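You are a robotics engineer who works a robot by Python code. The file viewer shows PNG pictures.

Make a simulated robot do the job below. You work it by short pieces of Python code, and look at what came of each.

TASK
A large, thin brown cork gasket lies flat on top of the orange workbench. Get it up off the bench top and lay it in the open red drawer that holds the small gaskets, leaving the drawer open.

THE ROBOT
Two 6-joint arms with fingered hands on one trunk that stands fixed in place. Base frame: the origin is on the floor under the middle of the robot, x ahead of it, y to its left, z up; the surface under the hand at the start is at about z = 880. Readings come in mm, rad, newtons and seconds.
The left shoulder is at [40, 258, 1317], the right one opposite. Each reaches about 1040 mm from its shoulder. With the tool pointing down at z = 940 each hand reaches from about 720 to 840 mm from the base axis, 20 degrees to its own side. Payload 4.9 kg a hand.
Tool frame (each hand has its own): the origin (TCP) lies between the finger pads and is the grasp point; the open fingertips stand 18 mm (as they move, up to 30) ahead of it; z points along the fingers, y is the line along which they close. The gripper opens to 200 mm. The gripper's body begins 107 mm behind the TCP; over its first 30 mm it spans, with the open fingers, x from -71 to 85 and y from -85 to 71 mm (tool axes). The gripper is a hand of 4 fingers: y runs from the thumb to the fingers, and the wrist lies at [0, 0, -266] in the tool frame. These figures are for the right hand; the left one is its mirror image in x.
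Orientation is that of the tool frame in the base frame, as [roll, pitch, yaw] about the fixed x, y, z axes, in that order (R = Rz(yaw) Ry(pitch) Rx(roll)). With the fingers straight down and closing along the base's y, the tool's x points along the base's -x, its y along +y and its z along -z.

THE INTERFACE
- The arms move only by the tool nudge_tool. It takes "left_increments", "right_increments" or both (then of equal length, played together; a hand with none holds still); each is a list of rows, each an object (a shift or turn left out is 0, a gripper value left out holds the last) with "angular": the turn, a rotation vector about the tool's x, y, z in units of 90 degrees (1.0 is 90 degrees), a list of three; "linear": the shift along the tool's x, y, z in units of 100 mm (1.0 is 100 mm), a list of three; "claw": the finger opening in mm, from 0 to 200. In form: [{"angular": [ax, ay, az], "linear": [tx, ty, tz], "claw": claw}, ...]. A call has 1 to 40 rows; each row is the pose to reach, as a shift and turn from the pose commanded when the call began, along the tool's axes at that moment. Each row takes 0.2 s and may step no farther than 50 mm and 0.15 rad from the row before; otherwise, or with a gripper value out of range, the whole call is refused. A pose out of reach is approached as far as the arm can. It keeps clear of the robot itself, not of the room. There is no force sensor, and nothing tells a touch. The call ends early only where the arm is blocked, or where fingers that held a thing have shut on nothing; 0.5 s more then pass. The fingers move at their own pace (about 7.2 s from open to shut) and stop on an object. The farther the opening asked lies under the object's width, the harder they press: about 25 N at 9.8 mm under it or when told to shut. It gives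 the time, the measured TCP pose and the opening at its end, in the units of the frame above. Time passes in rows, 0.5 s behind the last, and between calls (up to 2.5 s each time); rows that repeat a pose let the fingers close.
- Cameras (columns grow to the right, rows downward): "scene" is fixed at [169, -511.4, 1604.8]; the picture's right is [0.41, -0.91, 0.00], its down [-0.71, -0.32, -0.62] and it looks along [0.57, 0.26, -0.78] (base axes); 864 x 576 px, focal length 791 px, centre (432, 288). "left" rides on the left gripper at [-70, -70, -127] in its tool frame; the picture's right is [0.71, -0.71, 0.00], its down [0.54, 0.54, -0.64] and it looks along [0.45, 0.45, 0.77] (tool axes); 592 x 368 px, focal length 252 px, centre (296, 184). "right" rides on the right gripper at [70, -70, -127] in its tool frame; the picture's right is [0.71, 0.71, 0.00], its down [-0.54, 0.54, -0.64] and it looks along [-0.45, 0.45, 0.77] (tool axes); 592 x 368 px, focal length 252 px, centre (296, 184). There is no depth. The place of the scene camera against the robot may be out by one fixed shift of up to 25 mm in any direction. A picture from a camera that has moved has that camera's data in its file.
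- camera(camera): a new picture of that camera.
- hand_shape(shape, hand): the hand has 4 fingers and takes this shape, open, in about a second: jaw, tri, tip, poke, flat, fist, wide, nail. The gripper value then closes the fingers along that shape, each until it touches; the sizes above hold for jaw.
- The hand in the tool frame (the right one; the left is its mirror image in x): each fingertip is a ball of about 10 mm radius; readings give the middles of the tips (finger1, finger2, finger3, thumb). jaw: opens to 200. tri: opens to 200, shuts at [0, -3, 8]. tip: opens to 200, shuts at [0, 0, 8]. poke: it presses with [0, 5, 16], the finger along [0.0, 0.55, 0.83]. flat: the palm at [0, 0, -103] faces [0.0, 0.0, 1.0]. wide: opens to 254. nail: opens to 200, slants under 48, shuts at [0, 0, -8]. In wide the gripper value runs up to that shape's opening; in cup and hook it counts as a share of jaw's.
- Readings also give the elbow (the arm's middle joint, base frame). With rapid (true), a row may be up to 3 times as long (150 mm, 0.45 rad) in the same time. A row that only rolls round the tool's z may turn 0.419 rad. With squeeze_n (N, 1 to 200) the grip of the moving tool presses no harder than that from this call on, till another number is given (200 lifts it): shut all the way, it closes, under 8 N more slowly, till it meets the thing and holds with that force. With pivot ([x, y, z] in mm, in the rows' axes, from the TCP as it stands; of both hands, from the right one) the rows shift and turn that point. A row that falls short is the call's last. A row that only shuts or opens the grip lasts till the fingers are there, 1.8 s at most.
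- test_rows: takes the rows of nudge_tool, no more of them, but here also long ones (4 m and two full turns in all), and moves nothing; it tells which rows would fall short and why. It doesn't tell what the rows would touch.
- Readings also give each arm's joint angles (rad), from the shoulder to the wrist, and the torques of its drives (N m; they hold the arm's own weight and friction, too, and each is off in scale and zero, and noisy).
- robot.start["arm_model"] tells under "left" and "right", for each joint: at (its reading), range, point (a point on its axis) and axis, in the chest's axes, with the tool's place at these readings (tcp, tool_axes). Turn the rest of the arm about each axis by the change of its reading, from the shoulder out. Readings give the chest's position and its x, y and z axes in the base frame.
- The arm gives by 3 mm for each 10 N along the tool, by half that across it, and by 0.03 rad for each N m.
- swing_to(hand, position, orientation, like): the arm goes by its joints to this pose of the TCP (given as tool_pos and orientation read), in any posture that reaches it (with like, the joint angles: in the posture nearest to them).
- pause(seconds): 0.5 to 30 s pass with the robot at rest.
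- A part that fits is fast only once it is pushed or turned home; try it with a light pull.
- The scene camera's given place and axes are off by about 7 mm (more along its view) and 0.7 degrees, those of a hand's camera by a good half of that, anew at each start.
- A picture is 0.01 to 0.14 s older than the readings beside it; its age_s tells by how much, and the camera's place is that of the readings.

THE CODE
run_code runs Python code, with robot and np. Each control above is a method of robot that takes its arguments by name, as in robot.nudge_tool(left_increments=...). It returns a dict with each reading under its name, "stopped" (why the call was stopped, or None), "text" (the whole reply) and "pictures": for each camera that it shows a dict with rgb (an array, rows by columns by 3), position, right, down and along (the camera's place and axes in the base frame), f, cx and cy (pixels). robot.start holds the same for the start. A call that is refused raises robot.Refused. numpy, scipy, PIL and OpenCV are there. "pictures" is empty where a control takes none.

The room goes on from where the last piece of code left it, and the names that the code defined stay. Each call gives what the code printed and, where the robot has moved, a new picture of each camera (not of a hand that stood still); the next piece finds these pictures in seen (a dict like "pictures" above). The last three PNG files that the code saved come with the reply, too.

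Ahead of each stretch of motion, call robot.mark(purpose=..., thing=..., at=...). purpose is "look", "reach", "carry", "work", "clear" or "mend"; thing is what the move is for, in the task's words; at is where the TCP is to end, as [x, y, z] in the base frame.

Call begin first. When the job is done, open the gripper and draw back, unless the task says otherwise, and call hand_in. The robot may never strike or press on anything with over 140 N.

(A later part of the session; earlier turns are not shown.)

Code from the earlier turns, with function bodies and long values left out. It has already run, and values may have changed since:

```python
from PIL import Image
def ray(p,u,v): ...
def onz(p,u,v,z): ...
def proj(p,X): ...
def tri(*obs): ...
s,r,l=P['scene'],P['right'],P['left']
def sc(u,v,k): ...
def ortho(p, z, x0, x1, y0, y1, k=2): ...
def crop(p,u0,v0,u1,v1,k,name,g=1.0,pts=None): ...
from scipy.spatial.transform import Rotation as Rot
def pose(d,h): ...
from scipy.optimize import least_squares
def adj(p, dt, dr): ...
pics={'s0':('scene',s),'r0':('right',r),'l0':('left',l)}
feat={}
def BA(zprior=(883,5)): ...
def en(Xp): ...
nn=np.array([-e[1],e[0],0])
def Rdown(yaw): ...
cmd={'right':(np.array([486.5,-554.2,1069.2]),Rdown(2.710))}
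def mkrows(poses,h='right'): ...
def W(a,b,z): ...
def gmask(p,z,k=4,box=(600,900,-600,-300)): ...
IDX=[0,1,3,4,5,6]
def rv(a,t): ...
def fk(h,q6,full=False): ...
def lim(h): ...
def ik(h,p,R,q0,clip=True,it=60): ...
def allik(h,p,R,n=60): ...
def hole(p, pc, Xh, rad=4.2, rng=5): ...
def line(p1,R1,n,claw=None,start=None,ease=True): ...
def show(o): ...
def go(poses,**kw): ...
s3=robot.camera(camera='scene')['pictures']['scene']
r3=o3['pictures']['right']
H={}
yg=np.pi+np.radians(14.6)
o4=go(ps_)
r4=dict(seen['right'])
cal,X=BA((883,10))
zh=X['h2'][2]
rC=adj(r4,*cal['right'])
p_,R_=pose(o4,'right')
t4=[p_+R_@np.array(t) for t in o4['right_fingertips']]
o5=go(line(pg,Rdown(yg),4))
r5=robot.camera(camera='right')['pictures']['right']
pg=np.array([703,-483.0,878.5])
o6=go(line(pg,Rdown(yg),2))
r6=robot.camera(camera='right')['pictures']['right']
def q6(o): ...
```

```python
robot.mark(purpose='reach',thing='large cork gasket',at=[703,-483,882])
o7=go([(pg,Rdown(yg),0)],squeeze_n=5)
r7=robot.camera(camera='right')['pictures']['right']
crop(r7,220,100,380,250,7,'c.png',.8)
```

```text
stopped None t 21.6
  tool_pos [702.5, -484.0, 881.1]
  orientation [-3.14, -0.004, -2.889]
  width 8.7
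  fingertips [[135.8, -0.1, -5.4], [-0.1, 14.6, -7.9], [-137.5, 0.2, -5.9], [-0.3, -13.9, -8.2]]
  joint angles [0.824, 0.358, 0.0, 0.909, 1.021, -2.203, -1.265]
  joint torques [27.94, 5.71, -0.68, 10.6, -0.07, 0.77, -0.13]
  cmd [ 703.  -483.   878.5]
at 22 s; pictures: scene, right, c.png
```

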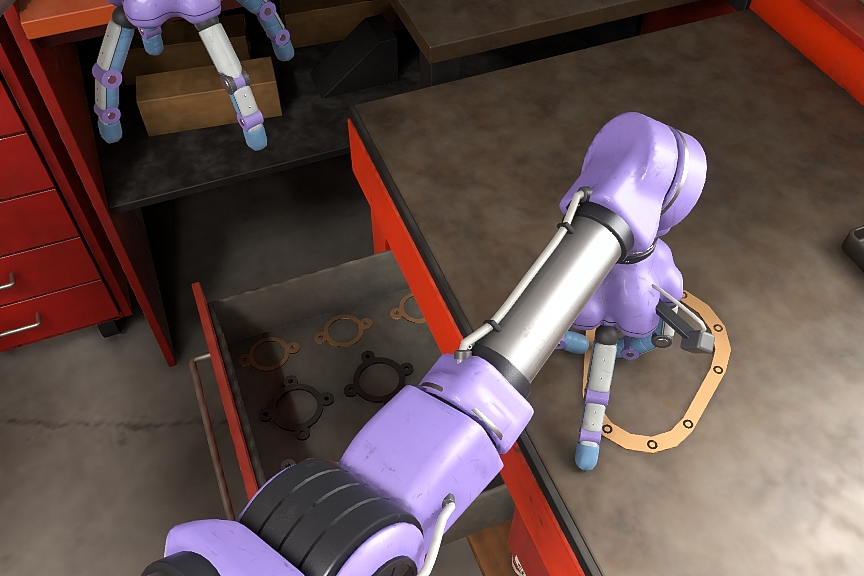

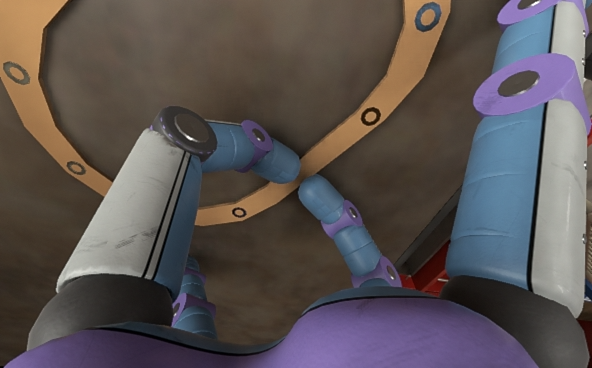

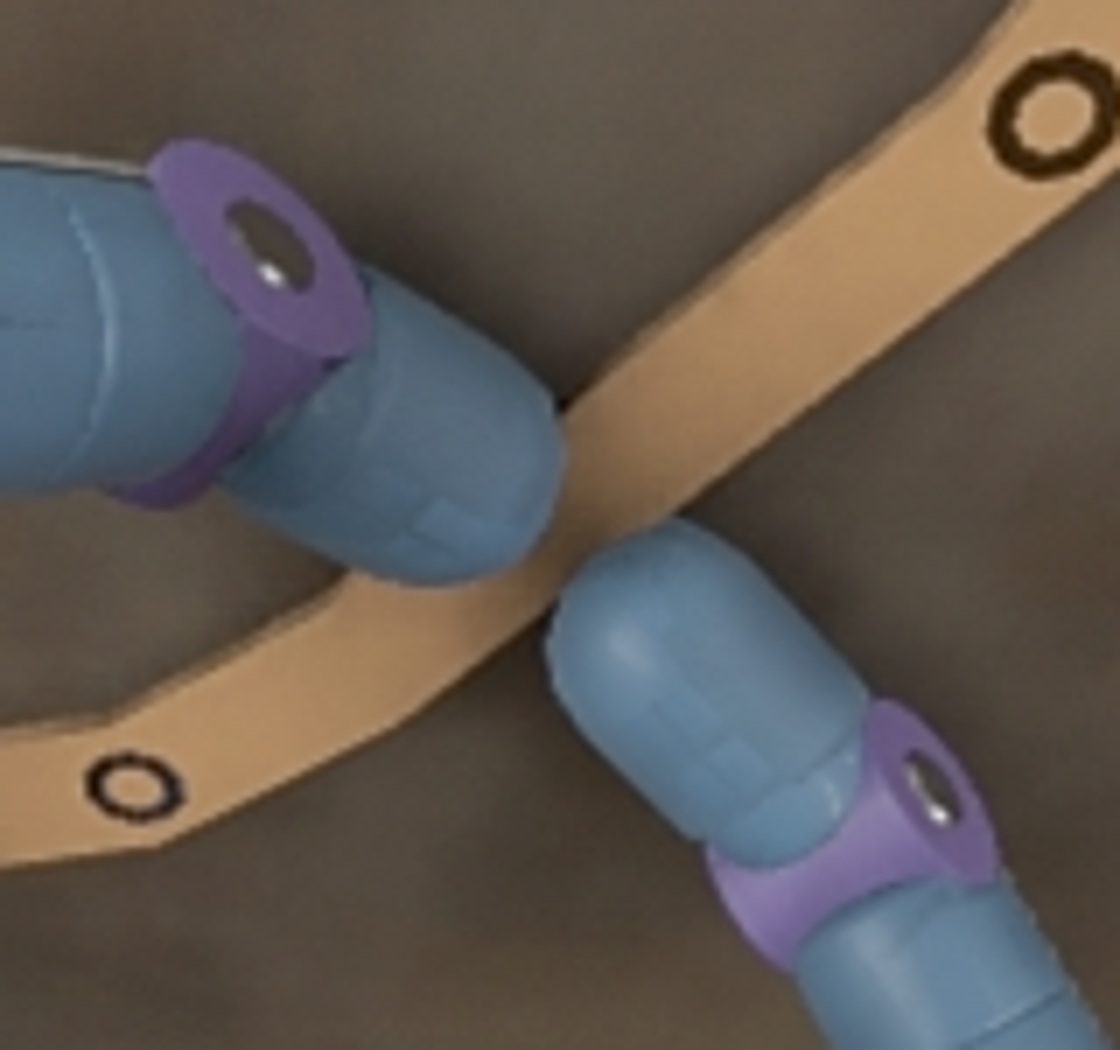

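```python
robot.mark(purpose='carry',thing='large cork gasket',at=[703,-483,912])
o8=go([(np.array([703,-483,z]),Rdown(yg),None) for z in [882,888,896,904,912]])
r8=robot.camera(camera='right')['pictures']['right']
crop(r8,220,100,380,250,7,'c.png',.8)
```

```text
stopped None t 23.1
  tool_pos [702.2, -483.2, 911.6]
  orientation [3.14, 0.001, -2.893]
  width 8.5
  fingertips [[127.8, 1.0, 1.4], [-0.1, 14.6, -7.9], [-125.3, 0.9, 1.9], [0.7, -14.9, -8.6]]
  joint angles [0.836, 0.368, 0.0, 0.963, 1.1, -2.307, -1.189]
  joint torques [33.16, 7.42, -0.7, 12.74, -0.06, 0.32, -0.22]
  cmd [ 703. -483.  912.]
at 23 s; pictures: scene, right, c.png
```

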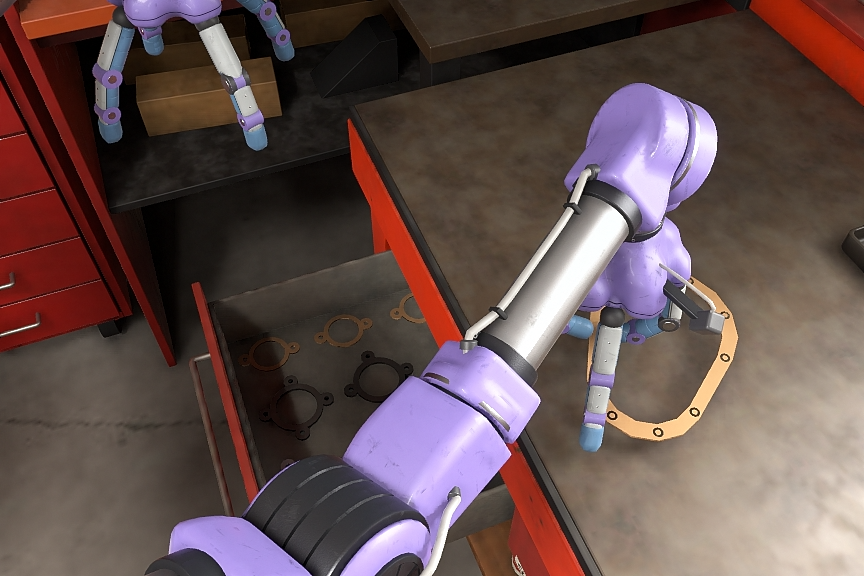

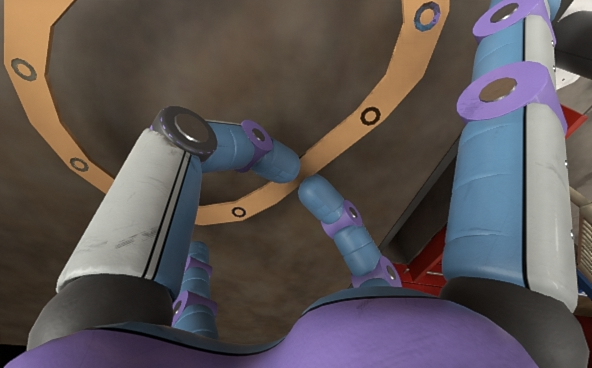

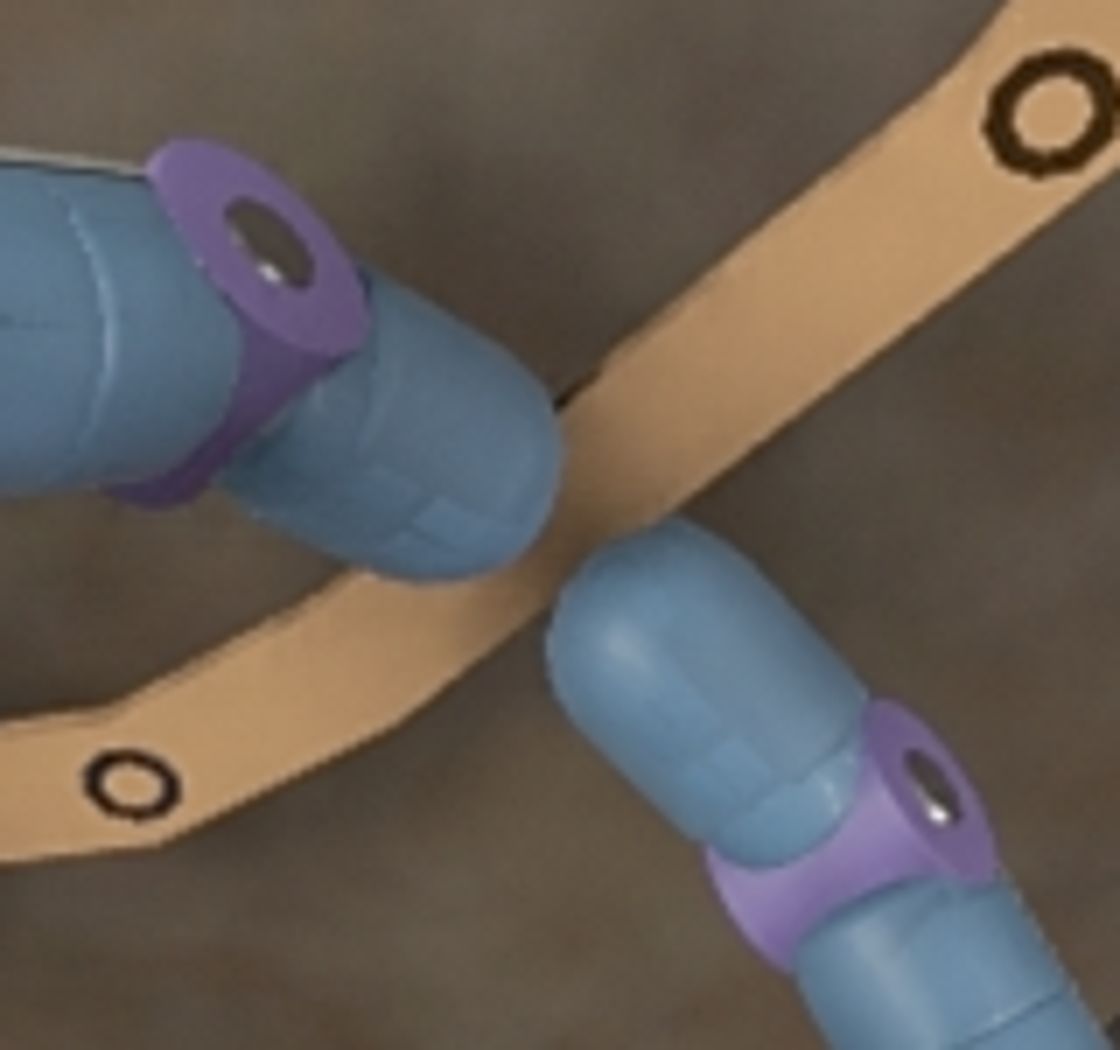

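```python
s8=dict(seen['scene'])
sC=adj(s3,*cal['scene'])
XX,YY,im=gmask(sC,zh,1,(590,840,-640,-455))
m=(im[...,0]>190)&(im[...,0]-im[...,2]>70)
Gw=np.stack([XX[m],YY[m],np.full(m.sum(),zh)],1)[::5]
pT,RT=np.array([703.5,-483,881.5]),Rdown(yg)
Gt=(Gw-pT)@RT; Ht={n:(X[n+'b']-pT)@RT for n in H}
def inhand(o,rr,uvs):
    pc=adj(rr,*cal['right']);p_,R_=pose(o,'right')
    f=lambda x:np.concatenate([proj(pc,p_+R_@(Rot.from_rotvec(x[3:]).apply(Ht[n])+x[:3]))-uv for n,uv in uvs.items()]+[x[:3]/1.])
    so=least_squares(f,np.zeros(6));print('inhand',so.x[:3],np.degrees(so.x[3:]),so.cost);return so.x
xh=inhand(o8,r8,dict(h1=(427,16.5),h2=(370,116),h3=(238,211.5),h5=(78.5,164),h6=(22.5,69)))
Gh=Rot.from_rotvec(xh[3:]).apply(Gt)+xh[:3];print(Gh.min(0),Gh.max(0))
from scipy.interpolate import PchipInterpolator as PI
from scipy.ndimage import gaussian_filter1d as gf
a0=en(cmd['right'][0]);print(a0)
# t, e, n, z, yaw, tilt
K=np.array([[0,a0[0],a0[1],912,14.6,0],[2,a0[0]+6,a0[1]+14,916,16,.4],[8,295,65,922,33,5],[14,345,195,912,45,8],[17,355,208,870,46,7],[24,370,200,720,46,2],[28,375,178,650,46,0],[31,378,168,612,46,0],[32,378,168,606,46,0]])
F=PI(K[:,0],K[:,1:])(np.arange(1,33))
def Rt(yaw,tilt): return Rot.from_rotvec([0,-np.radians(tilt),0]).as_matrix()@Rdown(np.pi+np.radians(yaw))
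path=[(W(a,b,z),Rt(y,t),None) for a,b,z,y,t in F]
q=q6(o8)
for p,R,_ in path:
    q,er=ik('right',p,R,q);g=np.array([en(v) for v in (Gh@R.T+p)[::4]])
    print(en(p).round(),q,round(er,3),g.min(0).round(),g.max(0).round(),fk('right',q,True)[2][2].round())
print(robot.test_rows(right_increments=mkrows(path+[(W(378,168,575),Rt(46,0),None)]))['text'])
```

```text
inhand [-0.37  0.64 -0.37] [-2.48  0.43 -0.01] 1.0451427799382578
[-110.68 -151.73   -1.7 ] [113.97   7.48   5.79]
[ 223.55 -108.43  912.  ]
[ 226. -103.  914.] [ 0.82  0.36  0.99  1.11 -2.33 -1.18] 0.0 [  93. -260.  909.] [294. -64. 916.] [ 318. -391. 1104.]
[230. -94. 916.] [ 0.8   0.36  1.04  1.14 -2.36 -1.15] 0.0 [  97. -251.  911.] [299. -56. 917.] [ 313. -389. 1097.]
[236. -79. 917.] [ 0.76  0.35  1.12  1.18 -2.41 -1.12] 0.0 [ 104. -236.  913.] [308. -42. 919.] [ 306. -385. 1085.]
[246. -55. 919.] [ 0.7   0.32  1.23  1.23 -2.48 -1.07] 0.0 [ 115. -212.  915.] [321. -21. 921.] [ 294. -377. 1069.]
[258. -25. 920.] [ 0.65  0.29  1.34  1.28 -2.55 -1.03] 0.0 [ 129. -183.  916.] [338.   4. 923.] [ 281. -365. 1051.]
[272.   7. 921.] [ 0.59  0.25  1.45  1.31 -2.62 -0.99] 0.0 [ 144. -150.  916.] [356.  32. 926.] [ 268. -349. 1034.]
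[284.  38. 922.] [ 0.54  0.19  1.54  1.33 -2.69 -0.97] 0.0 [ 158. -119.  916.] [373.  59. 929.] [ 257. -329. 1020.]
[295.  65. 922.] [ 0.5   0.14  1.61  1.33 -2.74 -0.95] 0.0 [171. -91. 916.] [388.  83. 931.] [ 247. -309. 1009.]
[305.  90. 922.] [ 0.47  0.08  1.67  1.31 -2.79 -0.95] 0.0 [182. -64. 915.] [400. 106. 932.] [ 237. -288.  999.]
[314. 117. 921.] [ 0.43  0.01  1.73  1.27 -2.82 -0.98] 0.0 [193. -36. 914.] [413. 131. 933.] [ 225. -262.  991.]
[324. 143. 919.] [ 0.39 -0.07  1.78  1.19 -2.82 -1.03] 0.0 [205.  -9. 912.] [426. 154. 933.] [ 212. -233.  985.]
[332. 166. 917.] [ 0.36 -0.14  1.82  1.08 -2.79 -1.12] 0.0 [215.  15. 910.] [437. 175. 932.] [ 199. -205.  982.]
[339. 184. 915.] [ 0.33 -0.21  1.84  0.96 -2.75 -1.21] 0.0 [224.  34. 908.] [446. 192. 931.] [ 188. -181.  982.]
[345. 195. 912.] [ 0.31 -0.25  1.85  0.88 -2.7  -1.28] 0.0 [230.  45. 905.] [452. 202. 928.] [ 182. -166.  983.]
[349. 201. 903.] [ 0.3  -0.27  1.84  0.81 -2.64 -1.34] 0.0 [235.  52. 896.] [457. 209. 919.] [ 176. -158.  983.]
[352. 206. 887.] [ 0.28 -0.28  1.82  0.73 -2.56 -1.41] 0.0 [238.  56. 881.] [461. 214. 902.] [ 169. -154.  981.]
[355. 208. 870.] [ 0.26 -0.28  1.79  0.68 -2.49 -1.46] 0.0 [241.  58. 864.] [464. 216. 884.] [ 165. -154.  980.]
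[358. 208. 852.] [ 0.26 -0.28  1.75  0.64 -2.42 -1.5 ] 0.0 [244.  58. 846.] [466. 215. 864.] [ 163. -157.  978.]
[360. 207. 831.] [ 0.25 -0.26  1.71  0.6  -2.35 -1.53] 0.0 [246.  57. 826.] [469. 215. 842.] [ 162. -161.  976.]
[362. 206. 809.] [ 0.25 -0.25  1.65  0.57 -2.28 -1.57] 0.0 [248.  57. 805.] [471. 214. 817.] [ 162. -165.  975.]
[365. 205. 786.] [ 0.25 -0.24  1.59  0.54 -2.21 -1.59] 0.0 [250.  55. 782.] [474. 213. 792.] [ 163. -170.  974.]
[367. 204. 762.] [ 0.26 -0.22  1.52  0.52 -2.14 -1.62] 0.0 [252.  54. 760.] [476. 211. 767.] [ 165. -175.  974.]
[368. 202. 740.] [ 0.27 -0.21  1.46  0.5  -2.08 -1.65] 0.0 [254.  52. 738.] [477. 209. 743.] [ 169. -180.  974.]
[370. 200. 720.] [ 0.28 -0.2   1.39  0.48 -2.02 -1.67] 0.0 [256.  50. 718.] [479. 207. 722.] [ 174. -184.  975.]
[371. 196. 701.] [ 0.3  -0.18  1.32  0.46 -1.96 -1.69] 0.0 [257.  46. 698.] [481. 204. 703.] [ 181. -189.  977.]
[373. 190. 683.] [ 0.33 -0.17  1.24  0.45 -1.9  -1.71] 0.0 [259.  40. 679.] [482. 197. 684.] [ 190. -196.  980.]
[374. 183. 666.] [ 0.36 -0.15  1.16  0.44 -1.84 -1.73] 0.0 [260.  34. 660.] [483. 191. 667.] [ 201. -201.  983.]
[375. 178. 650.] [ 0.39 -0.14  1.08  0.42 -1.78 -1.76] 0.0 [261.  28. 644.] [484. 185. 652.] [ 209. -206.  987.]
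[376. 174. 635.] [ 0.41 -0.13  1.01  0.4  -1.71 -1.78] 0.0 [262.  24. 630.] [485. 181. 637.] [ 217. -209.  991.]
[377. 170. 622.] [ 0.43 -0.12  0.94  0.38 -1.65 -1.8 ] 0.0 [263.  20. 616.] [487. 177. 624.] [ 225. -212.  995.]
[378. 168. 612.] [ 0.45 -0.12  0.89  0.37 -1.61 -1.82] 0.0 [264.  18. 606.] [487. 175. 614.] [ 231. -213.  998.]
[378. 168. 606.] [ 0.46 -0.12  0.86  0.36 -1.58 -1.83] 0.0 [264.  18. 600.] [487. 175. 608.] [ 233. -214.  999.]
right hand would fall short: row 13, 14, 15, 16, 17, 18, 19, 20, 21, 22, 23, 24, 25, 26, 27, 28, 29, 30, 31, 32, 33 (row 13: the arm would meet the robot's body; short by 11.0 mm and 0.017 rad; another posture of the arm reaches the last pose)
right fingertips at the last pose, as now bent (base frame): [[521.0, -272.0, 574.0], [600.0, -170.0, 583.0], [697.0, -90.0, 573.0], [620.0, -190.0, 583.0]]
at 23 s; pictures: scene
```

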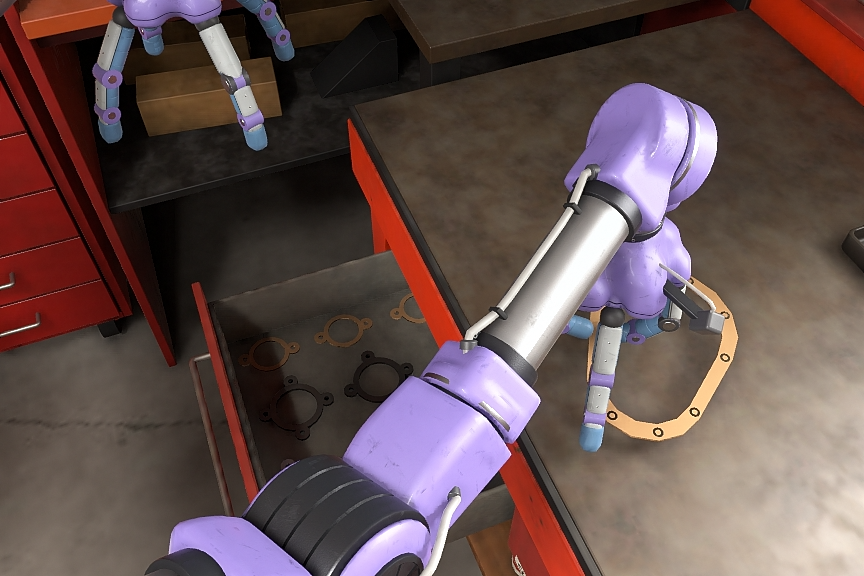

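```python
def Rt2(yaw,tilt): return Rot.from_rotvec(-nn*np.radians(tilt)).as_matrix()@Rdown(np.pi+np.radians(yaw))
def mkpath(K):
    K=np.array(K,float);F=PI(K[:,0],K[:,1:])(np.arange(1,K[-1,0]+1))
    return [(W(a,b,z),Rt2(y,t),None) for a,b,z,y,t in F]
def chk(path,q):
    for p,R,_ in path:
        q,er=ik('right',p,R,q);g=np.array([en(v) for v in (Gh@R.T+p)[::4]])
        ob=g[g[:,1]<17]
        print(en(p).round(),q,round(er,3),g.min(0).round(),g.max(0).round(),ob[:,2].min().round() if len(ob) else None,en(p+R@[128,0,2]).round(),fk('right',q,True)[2][2].round())
path=mkpath([[0,a0[0],a0[1],912,14.6,0],[2,a0[0]+8,a0[1]+14,914,16,0],[8,310,60,915,33,4],[14,355,182,910,45,11],[17,357,188,868,46,11],[24,360,188,720,46,6],[28,365,175,650,46,1.5],[31,368,168,612,46,0],[32,368,168,606,46,0]])
chk(path,q6(o8))
print(robot.test_rows(right_increments=mkrows(path+[(W(368,168,575),Rt2(46,0),None)]))['text'])
```

```text
[ 227. -103.  913.] [ 0.83  0.36  0.99  1.11 -2.33 -1.18] 0.0 [  94. -260.  907.] [294. -64. 915.] 907.0 [117. -37. 911.] [ 319. -390. 1105.]
[232. -94. 914.] [ 0.81  0.35  1.02  1.13 -2.36 -1.16] 0.0 [  99. -251.  908.] [301. -56. 916.] 908.0 [121. -30. 912.] [ 316. -387. 1099.]
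[240. -79. 914.] [ 0.78  0.34  1.08  1.16 -2.4  -1.13] 0.0 [ 108. -236.  908.] [311. -43. 916.] 908.0 [128. -18. 912.] [ 310. -381. 1089.]
[253. -56. 915.] [ 0.73  0.31  1.17  1.21 -2.47 -1.09] 0.0 [ 121. -213.  908.] [328. -22. 916.] 908.0 [138.   0. 911.] [ 302. -372. 1074.]
[268. -27. 915.] [ 0.68  0.27  1.27  1.26 -2.53 -1.05] 0.0 [ 138. -184.  908.] [347.   3. 917.] 908.0 [150.  23. 910.] [ 292. -359. 1059.]
[284.   4. 915.] [ 0.63  0.23  1.36  1.3  -2.6  -1.01] 0.0 [ 156. -153.  908.] [368.  29. 918.] 908.0 [163.  46. 908.] [ 282. -343. 1044.]
[298.  34. 915.] [ 0.59  0.18  1.44  1.33 -2.66 -0.99] 0.0 [ 173. -122.  906.] [387.  55. 919.] 906.0 [176.  69. 906.] [ 272. -326. 1031.]
[310.  60. 915.] [ 0.56  0.14  1.51  1.35 -2.71 -0.97] 0.0 [186. -96. 905.] [403.  78. 920.] 905.0 [186.  89. 904.] [ 263. -310. 1020.]
[320.  84. 915.] [ 0.52  0.1   1.57  1.35 -2.74 -0.97] 0.0 [197. -70. 903.] [416. 101. 922.] 903.0 [195. 108. 902.] [ 252. -294. 1010.]
[330. 110. 914.] [ 0.48  0.05  1.64  1.35 -2.76 -0.98] 0.0 [209. -43. 899.] [429. 124. 924.] 901.0 [204. 129. 898.] [ 240. -277. 1001.]
[339. 136. 914.] [ 0.43  0.    1.7   1.32 -2.76 -1.02] 0.0 [221. -17. 896.] [441. 147. 926.] 902.0 [213. 149. 894.] [ 227. -258.  992.]
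[347. 158. 913.] [ 0.4  -0.05  1.75  1.27 -2.75 -1.07] 0.0 [231.   6. 893.] [451. 167. 928.] 905.0 [221. 166. 890.] [ 214. -240.  986.]
[352. 174. 912.] [ 0.37 -0.09  1.79  1.22 -2.73 -1.12] 0.0 [238.  23. 890.] [458. 182. 929.] None [227. 179. 886.] [ 204. -226.  982.]
[355. 182. 910.] [ 0.35 -0.11  1.8   1.19 -2.71 -1.15] 0.0 [242.  32. 887.] [461. 189. 928.] None [230. 185. 884.] [ 198. -217.  980.]
[356. 185. 902.] [ 0.34 -0.12  1.8   1.14 -2.66 -1.2 ] 0.0 [243.  35. 879.] [463. 192. 920.] None [231. 187. 876.] [ 194. -214.  978.]
[356. 187. 886.] [ 0.32 -0.12  1.78  1.06 -2.57 -1.29] 0.0 [244.  37. 863.] [464. 194. 904.] None [231. 188. 859.] [ 186. -213.  975.]
[357. 188. 868.] [ 0.29 -0.12  1.76  0.99 -2.49 -1.36] 0.0 [245.  38. 846.] [465. 195. 886.] None [232. 189. 842.] [ 179. -213.  972.]
[357. 188. 850.] [ 0.28 -0.12  1.74  0.93 -2.41 -1.43] 0.0 [245.  38. 828.] [465. 195. 868.] None [232. 189. 824.] [ 174. -213.  970.]
[358. 188. 830.] [ 0.27 -0.12  1.7   0.87 -2.33 -1.49] 0.0 [246.  38. 808.] [466. 195. 847.] None [232. 189. 805.] [ 169. -213.  968.]
[358. 188. 808.] [ 0.26 -0.12  1.66  0.81 -2.25 -1.54] 0.0 [246.  38. 788.] [466. 195. 824.] None [232. 189. 784.] [ 165. -213.  967.]
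[359. 188. 785.] [ 0.25 -0.12  1.61  0.75 -2.18 -1.59] 0.0 [246.  38. 767.] [467. 195. 799.] None [232. 189. 763.] [ 163. -212.  966.]
[359. 188. 762.] [ 0.25 -0.13  1.55  0.7  -2.11 -1.63] 0.0 [246.  38. 746.] [467. 195. 775.] None [232. 189. 742.] [ 163. -212.  966.]
[359. 188. 740.] [ 0.25 -0.13  1.5   0.65 -2.04 -1.67] 0.0 [246.  38. 726.] [468. 195. 751.] None [233. 189. 723.] [ 163. -211.  966.]
[360. 188. 720.] [ 0.26 -0.13  1.44  0.6  -1.98 -1.7 ] 0.0 [246.  38. 707.] [469. 195. 729.] None [233. 189. 705.] [ 165. -210.  967.]
[361. 186. 701.] [ 0.27 -0.13  1.37  0.56 -1.93 -1.72] 0.0 [247.  37. 690.] [470. 194. 708.] None [234. 187. 688.] [ 170. -210.  969.]
[362. 183. 683.] [ 0.29 -0.13  1.29  0.52 -1.88 -1.74] 0.0 [248.  33. 674.] [471. 190. 688.] None [235. 183. 673.] [ 179. -211.  972.]
[364. 179. 666.] [ 0.32 -0.12  1.21  0.49 -1.82 -1.76] 0.0 [250.  29. 659.] [473. 186. 669.] None [236. 179. 658.] [ 189. -212.  976.]
[365. 175. 650.] [ 0.35 -0.12  1.14  0.45 -1.77 -1.77] 0.0 [251.  25. 645.] [474. 182. 652.] None [237. 176. 645.] [ 198. -213.  980.]
[366. 172. 635.] [ 0.38 -0.12  1.06  0.43 -1.72 -1.79] 0.0 [252.  22. 630.] [475. 179. 637.] None [238. 173. 632.] [ 207. -215.  985.]
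[367. 169. 622.] [ 0.4  -0.11  0.99  0.4  -1.67 -1.81] 0.0 [253.  19. 616.] [477. 177. 623.] None [239. 170. 619.] [ 216. -216.  989.]
[368. 168. 612.] [ 0.42 -0.11  0.94  0.38 -1.63 -1.82] 0.0 [254.  18. 606.] [477. 175. 614.] None [240. 169. 610.] [ 222. -217.  992.]
[368. 168. 606.] [ 0.43 -0.11  0.91  0.37 -1.6  -1.83] 0.0 [254.  18. 600.] [477. 175. 608.] None [240. 169. 604.] [ 224. -217.  993.]
every row is in reach
right fingertips at the last pose, as now bent (base frame): [[514.0, -280.0, 574.0], [593.0, -178.0, 583.0], [690.0, -98.0, 573.0], [613.0, -197.0, 583.0]]
at 23 s; pictures: scene
```

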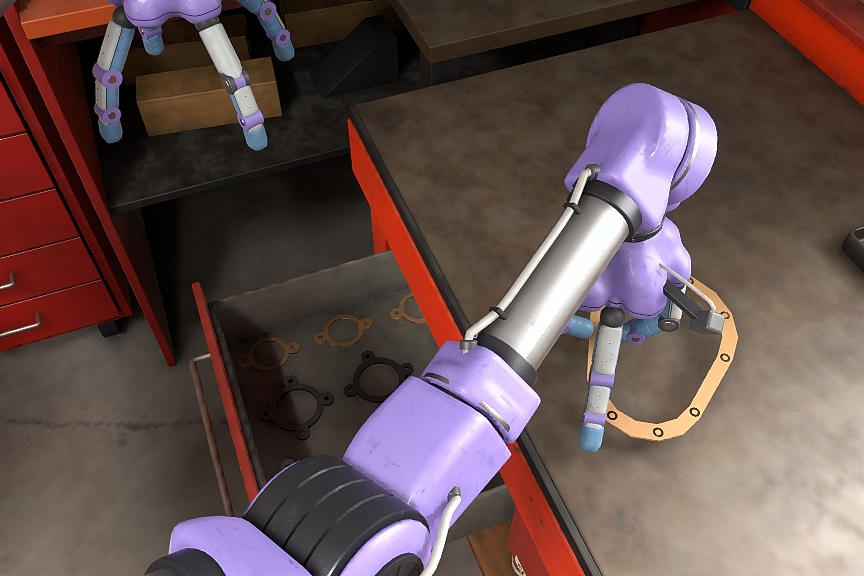

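```python
path=mkpath([[0,a0[0],a0[1],912,14.6,0],[2,a0[0]+7,a0[1]+12,914,16,0],[9,310,60,916,33,4],[16,355,182,911,45,11],[19,357,188,870,46,11],[27,360,188,720,46,6],[31,370,172,650,46,1.5],[34,379,163,609,46,0],[35,380,162,603,46,0]])
t=robot.test_rows(right_increments=mkrows(path+[(W(380,162,572),Rt2(46,0),None)]))['text'];print(t)
if t.startswith('every row'):
    robot.mark(purpose='carry',thing='large cork gasket',at=path[-1][0].tolist())
    o9=go(path)
```

```text
every row is in reach
right fingertips at the last pose, as now bent (base frame): [[527.0, -275.0, 571.0], [606.0, -173.0, 580.0], [703.0, -93.0, 570.0], [626.0, -193.0, 580.0]]
stopped None t 30.6
  tool_pos [617.5, -181.6, 603.3]
  orientation [3.138, 0.001, -2.337]
  width 8.2
  fingertips [[127.8, 1.0, 1.4], [-0.1, 14.6, -7.9], [-121.2, -0.6, 3.6], [0.1, -12.9, -7.8]]
  joint angles [0.489, -0.112, 0.0, 0.812, 0.356, -1.552, -1.841]
  joint torques [26.23, -2.98, -1.06, 12.65, -0.18, 0.2, -0.16]
  cmd [ 615.91 -182.96  603.  ]
at 31 s; pictures: scene, right
```

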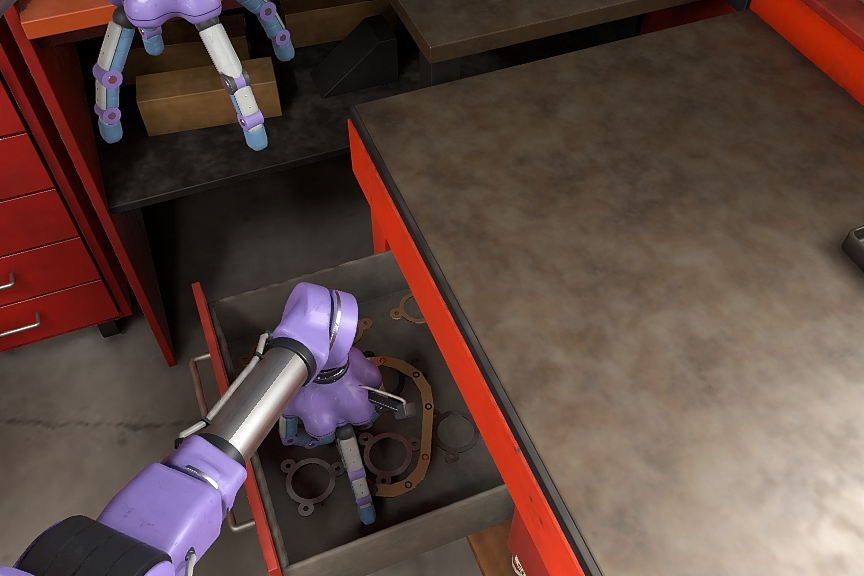

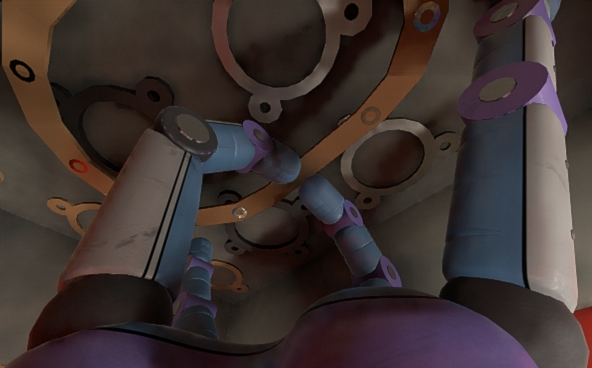

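```python
r9=dict(seen['right']);s9=dict(seen['scene'])
pics['r9']=('right',r9)
sC=adj(s,*cal['scene']);rC=adj(r9,*cal['right'])
for n,a,b in [('da',(731,877),(265,107)),('db',(767,961),(351,12)),('dc',(611,1017),(445,146)),('dd',(781,806),(153,97)),('de',(735,645),(62,208))]:
    print(n,tri((sC,*sc(*a,2)),(rC,*b)));feat[n]=[('s0',sc(*a,2)),('r9',b)]
cal,X=BA((883,10))
for n in X:
    if n[0]=='d':print(n,en(X[n]))
xh=inhand(o9,r9,dict(h1=(426,16),h2=(370,116),h3=(239,213),h5=(78,165.5),h6=(21.5,70.5)))
crop(r9,0,0,592,368,3,'c.png',.55)
```

```text
da (array([ 640.47, -210.79,  569.47]), [0.1, 0.1])
db (array([ 592.26, -264.34,  570.18]), [0.2, 0.2])
dc (array([ 510.59, -185.3 ,  570.95]), [0.3, 0.3])
dd (array([ 697.37, -225.28,  594.21]), [0.9, 0.9])
de (array([ 823.75, -117.85,  575.  ]), [1.3, 1.3])
cost 27.56653837863525 94 zh 881.9697370744178 1.2353138436914568 zd 570.9004833537279 1.622363572697395
scene [21.75 -5.71 -1.8 ] [0.22, -0.31, -0.19]
right [-1.97  1.8   2.5 ] [0.11, 0.19, -0.14]
left [ 2.99 -2.15 -0.79] [-0.08, 0.39, 0.03]
d1 [465.78  74.56 570.83]
d2 [465.88 205.67 570.79]
d3 [342.7  219.51 570.72]
d4 [340.71 103.73 570.77]
d5 [574.72  97.18 570.87]
d6 [575.55 219.02 569.96]
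d7 [573.36 180.12 571.22]
d8 [471.31 252.06 570.96]
da [376.52 125.18 570.73]
db [305.24 123.18 571.12]
dc [305.97 236.73 571.35]
dd [421.2   70.5  571.16]
de [574.92  57.63 571.22]
inhand [1.52 0.2  0.04] [-2.49  0.16 -0.12] 1.327514562648628
at 31 s; pictures: c.png
```

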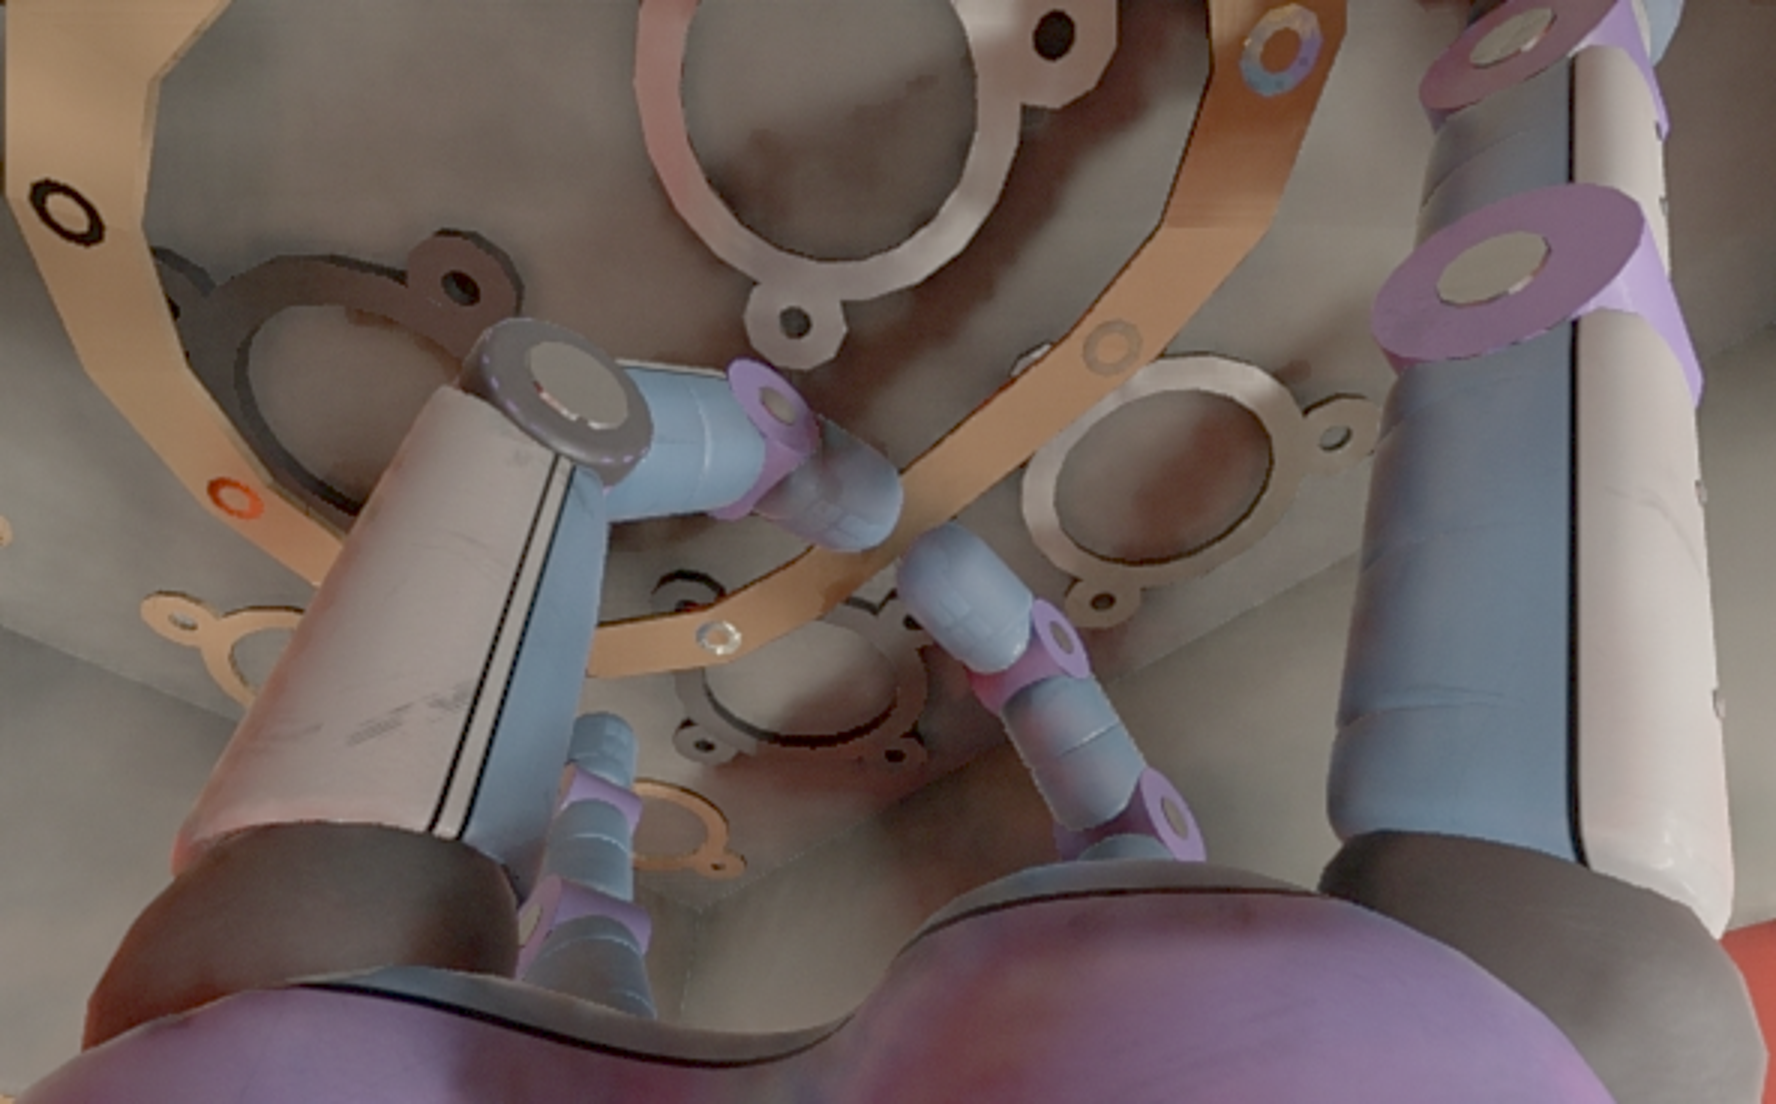

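```python
pd=W(380,162,582);Rd=Rt2(46,0)
robot.mark(purpose='carry',thing='large cork gasket',at=pd.tolist())
o10=go(line(pd,Rd,4))
if not o10['stopped']:
    robot.mark(purpose='clear',thing='large cork gasket',at=pd.tolist())
    o11=go([(pd,Rd,32)])
    r11=robot.camera(camera='right')['pictures']['right'];crop(r11,0,0,592,368,3,'c.png',.55)
```

```text
stopped None t 31.8
  tool_pos [616.8, -182.1, 582.1]
  orientation [3.14, 0.008, -2.335]
  width 8.2
  fingertips [[127.8, 1.0, 1.4], [-0.1, 14.6, -7.9], [-121.2, -0.6, 3.6], [0.1, -12.9, -7.8]]
  joint angles [0.52, -0.108, 0.0, 0.707, 0.325, -1.454, -1.873]
  joint torques [25.62, -2.55, -0.4, 11.85, -0.12, 0.39, -0.24]
  cmd [ 615.91 -182.96  582.  ]
stopped None t 33.4
  tool_pos [616.5, -182.1, 581.6]
  orientation [-3.14, 0.003, -2.337]
  width 31.8
  fingertips [[141.8, -0.4, -9.8], [0.3, 24.7, -8.8], [-146.3, 0.5, -13.3], [-0.2, -25.0, -7.6]]
  joint angles [0.524, -0.108, 0.0, 0.702, 0.321, -1.454, -1.871]
  joint torques [27.21, -3.56, -0.77, 11.9, -0.1, 0.23, -0.1]
  cmd [ 615.91 -182.96  582.  ]
at 33 s; pictures: scene, right, c.png
```

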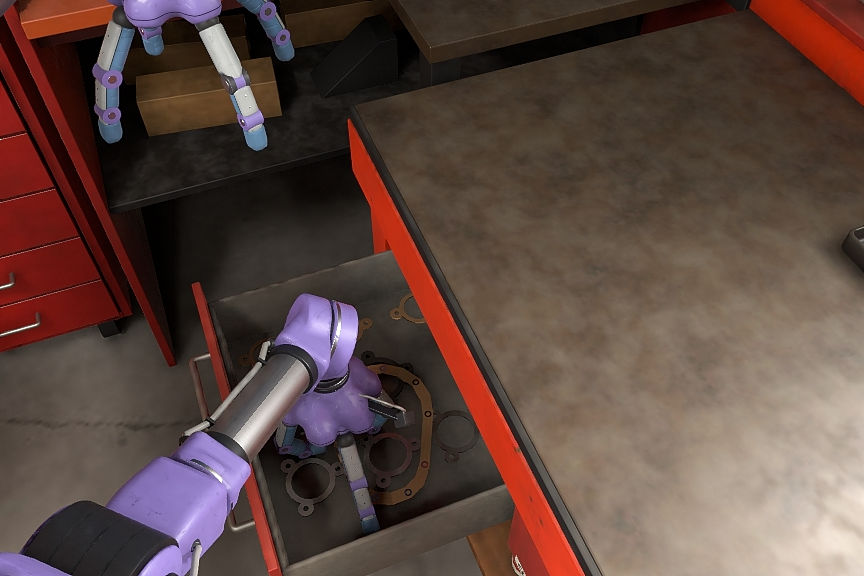

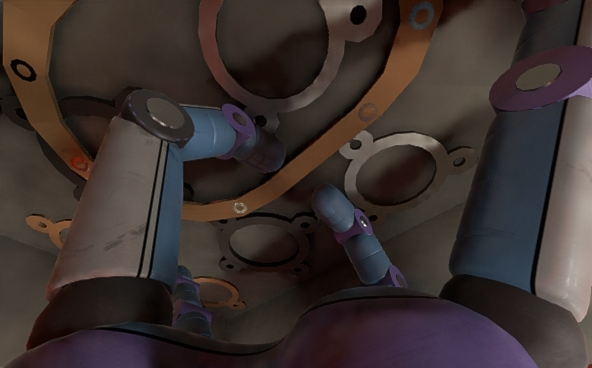

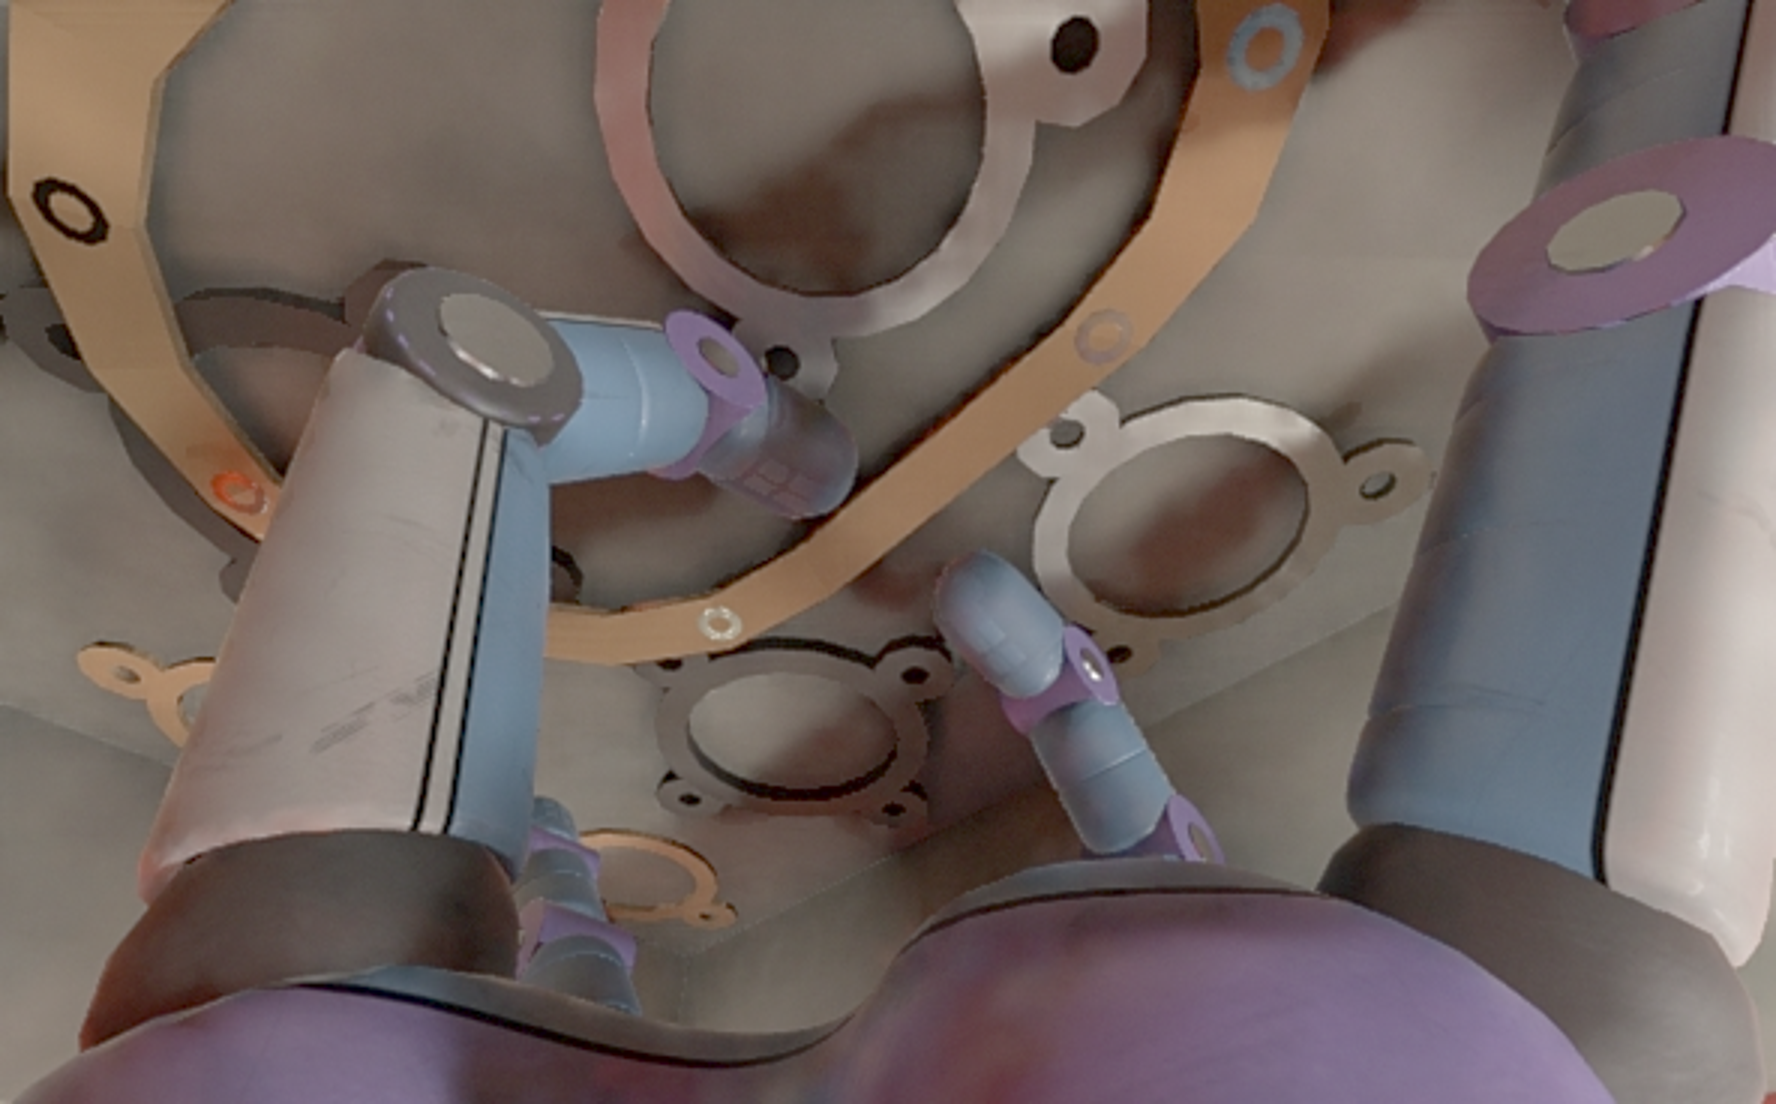

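```python
path=mkpath([[0,380,162,582,46,0],[1,380,162,592,46,0],[5,378,162,715,46,0],[12,352,160,850,46,0],[13,350,160,856,46,0]])
path=[(p,R,(90 if p[2]>710 else None)) for p,R,_ in path]
t=robot.test_rows(right_increments=mkrows(path))['text'];print(t)
if t.startswith('every row'):
    robot.mark(purpose='clear',thing='large cork gasket',at=path[-1][0].tolist())
    o12=go(path,squeeze_n=200)
    r12=robot.camera(camera='right')['pictures']['right'];crop(r12,0,0,592,368,3,'c.png',.55)
    l12=robot.camera(camera='left')['pictures']['left'];crop(l12,0,0,592,368,3,'b.png',.7)
    s12=robot.camera(camera='scene')['pictures']['scene']
    Image.fromarray(np.hstack([s['rgb'][230:576,170:540],s12['rgb'][230:576,170:540]])).resize((1480,692),Image.LANCZOS).save('a.png')
```

```text
every row is in reach
right fingertips at the last pose, as now bent (base frame): [[498.0, -308.0, 865.0], [579.0, -189.0, 864.0], [698.0, -101.0, 869.0], [615.0, -223.0, 864.0]]
stopped None t 36.3
  tool_pos [597.5, -206.2, 855.3]
  orientation [-3.139, 0.005, -2.337]
  width 91.0
  fingertips [[146.0, 0.2, -13.2], [-0.8, 54.6, 7.6], [-146.3, 0.5, -13.3], [0.5, -54.3, 7.9]]
  joint angles [0.415, -0.127, 0.0, 1.567, 0.948, -2.611, -1.302]
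  joint torques [25.61, -2.8, -1.26, 12.44, -0.08, 0.29, -0.16]
  cmd [ 596.6  -206.01  856.  ]
at 36 s; pictures: scene, right, c.png, b.png, a.png
```

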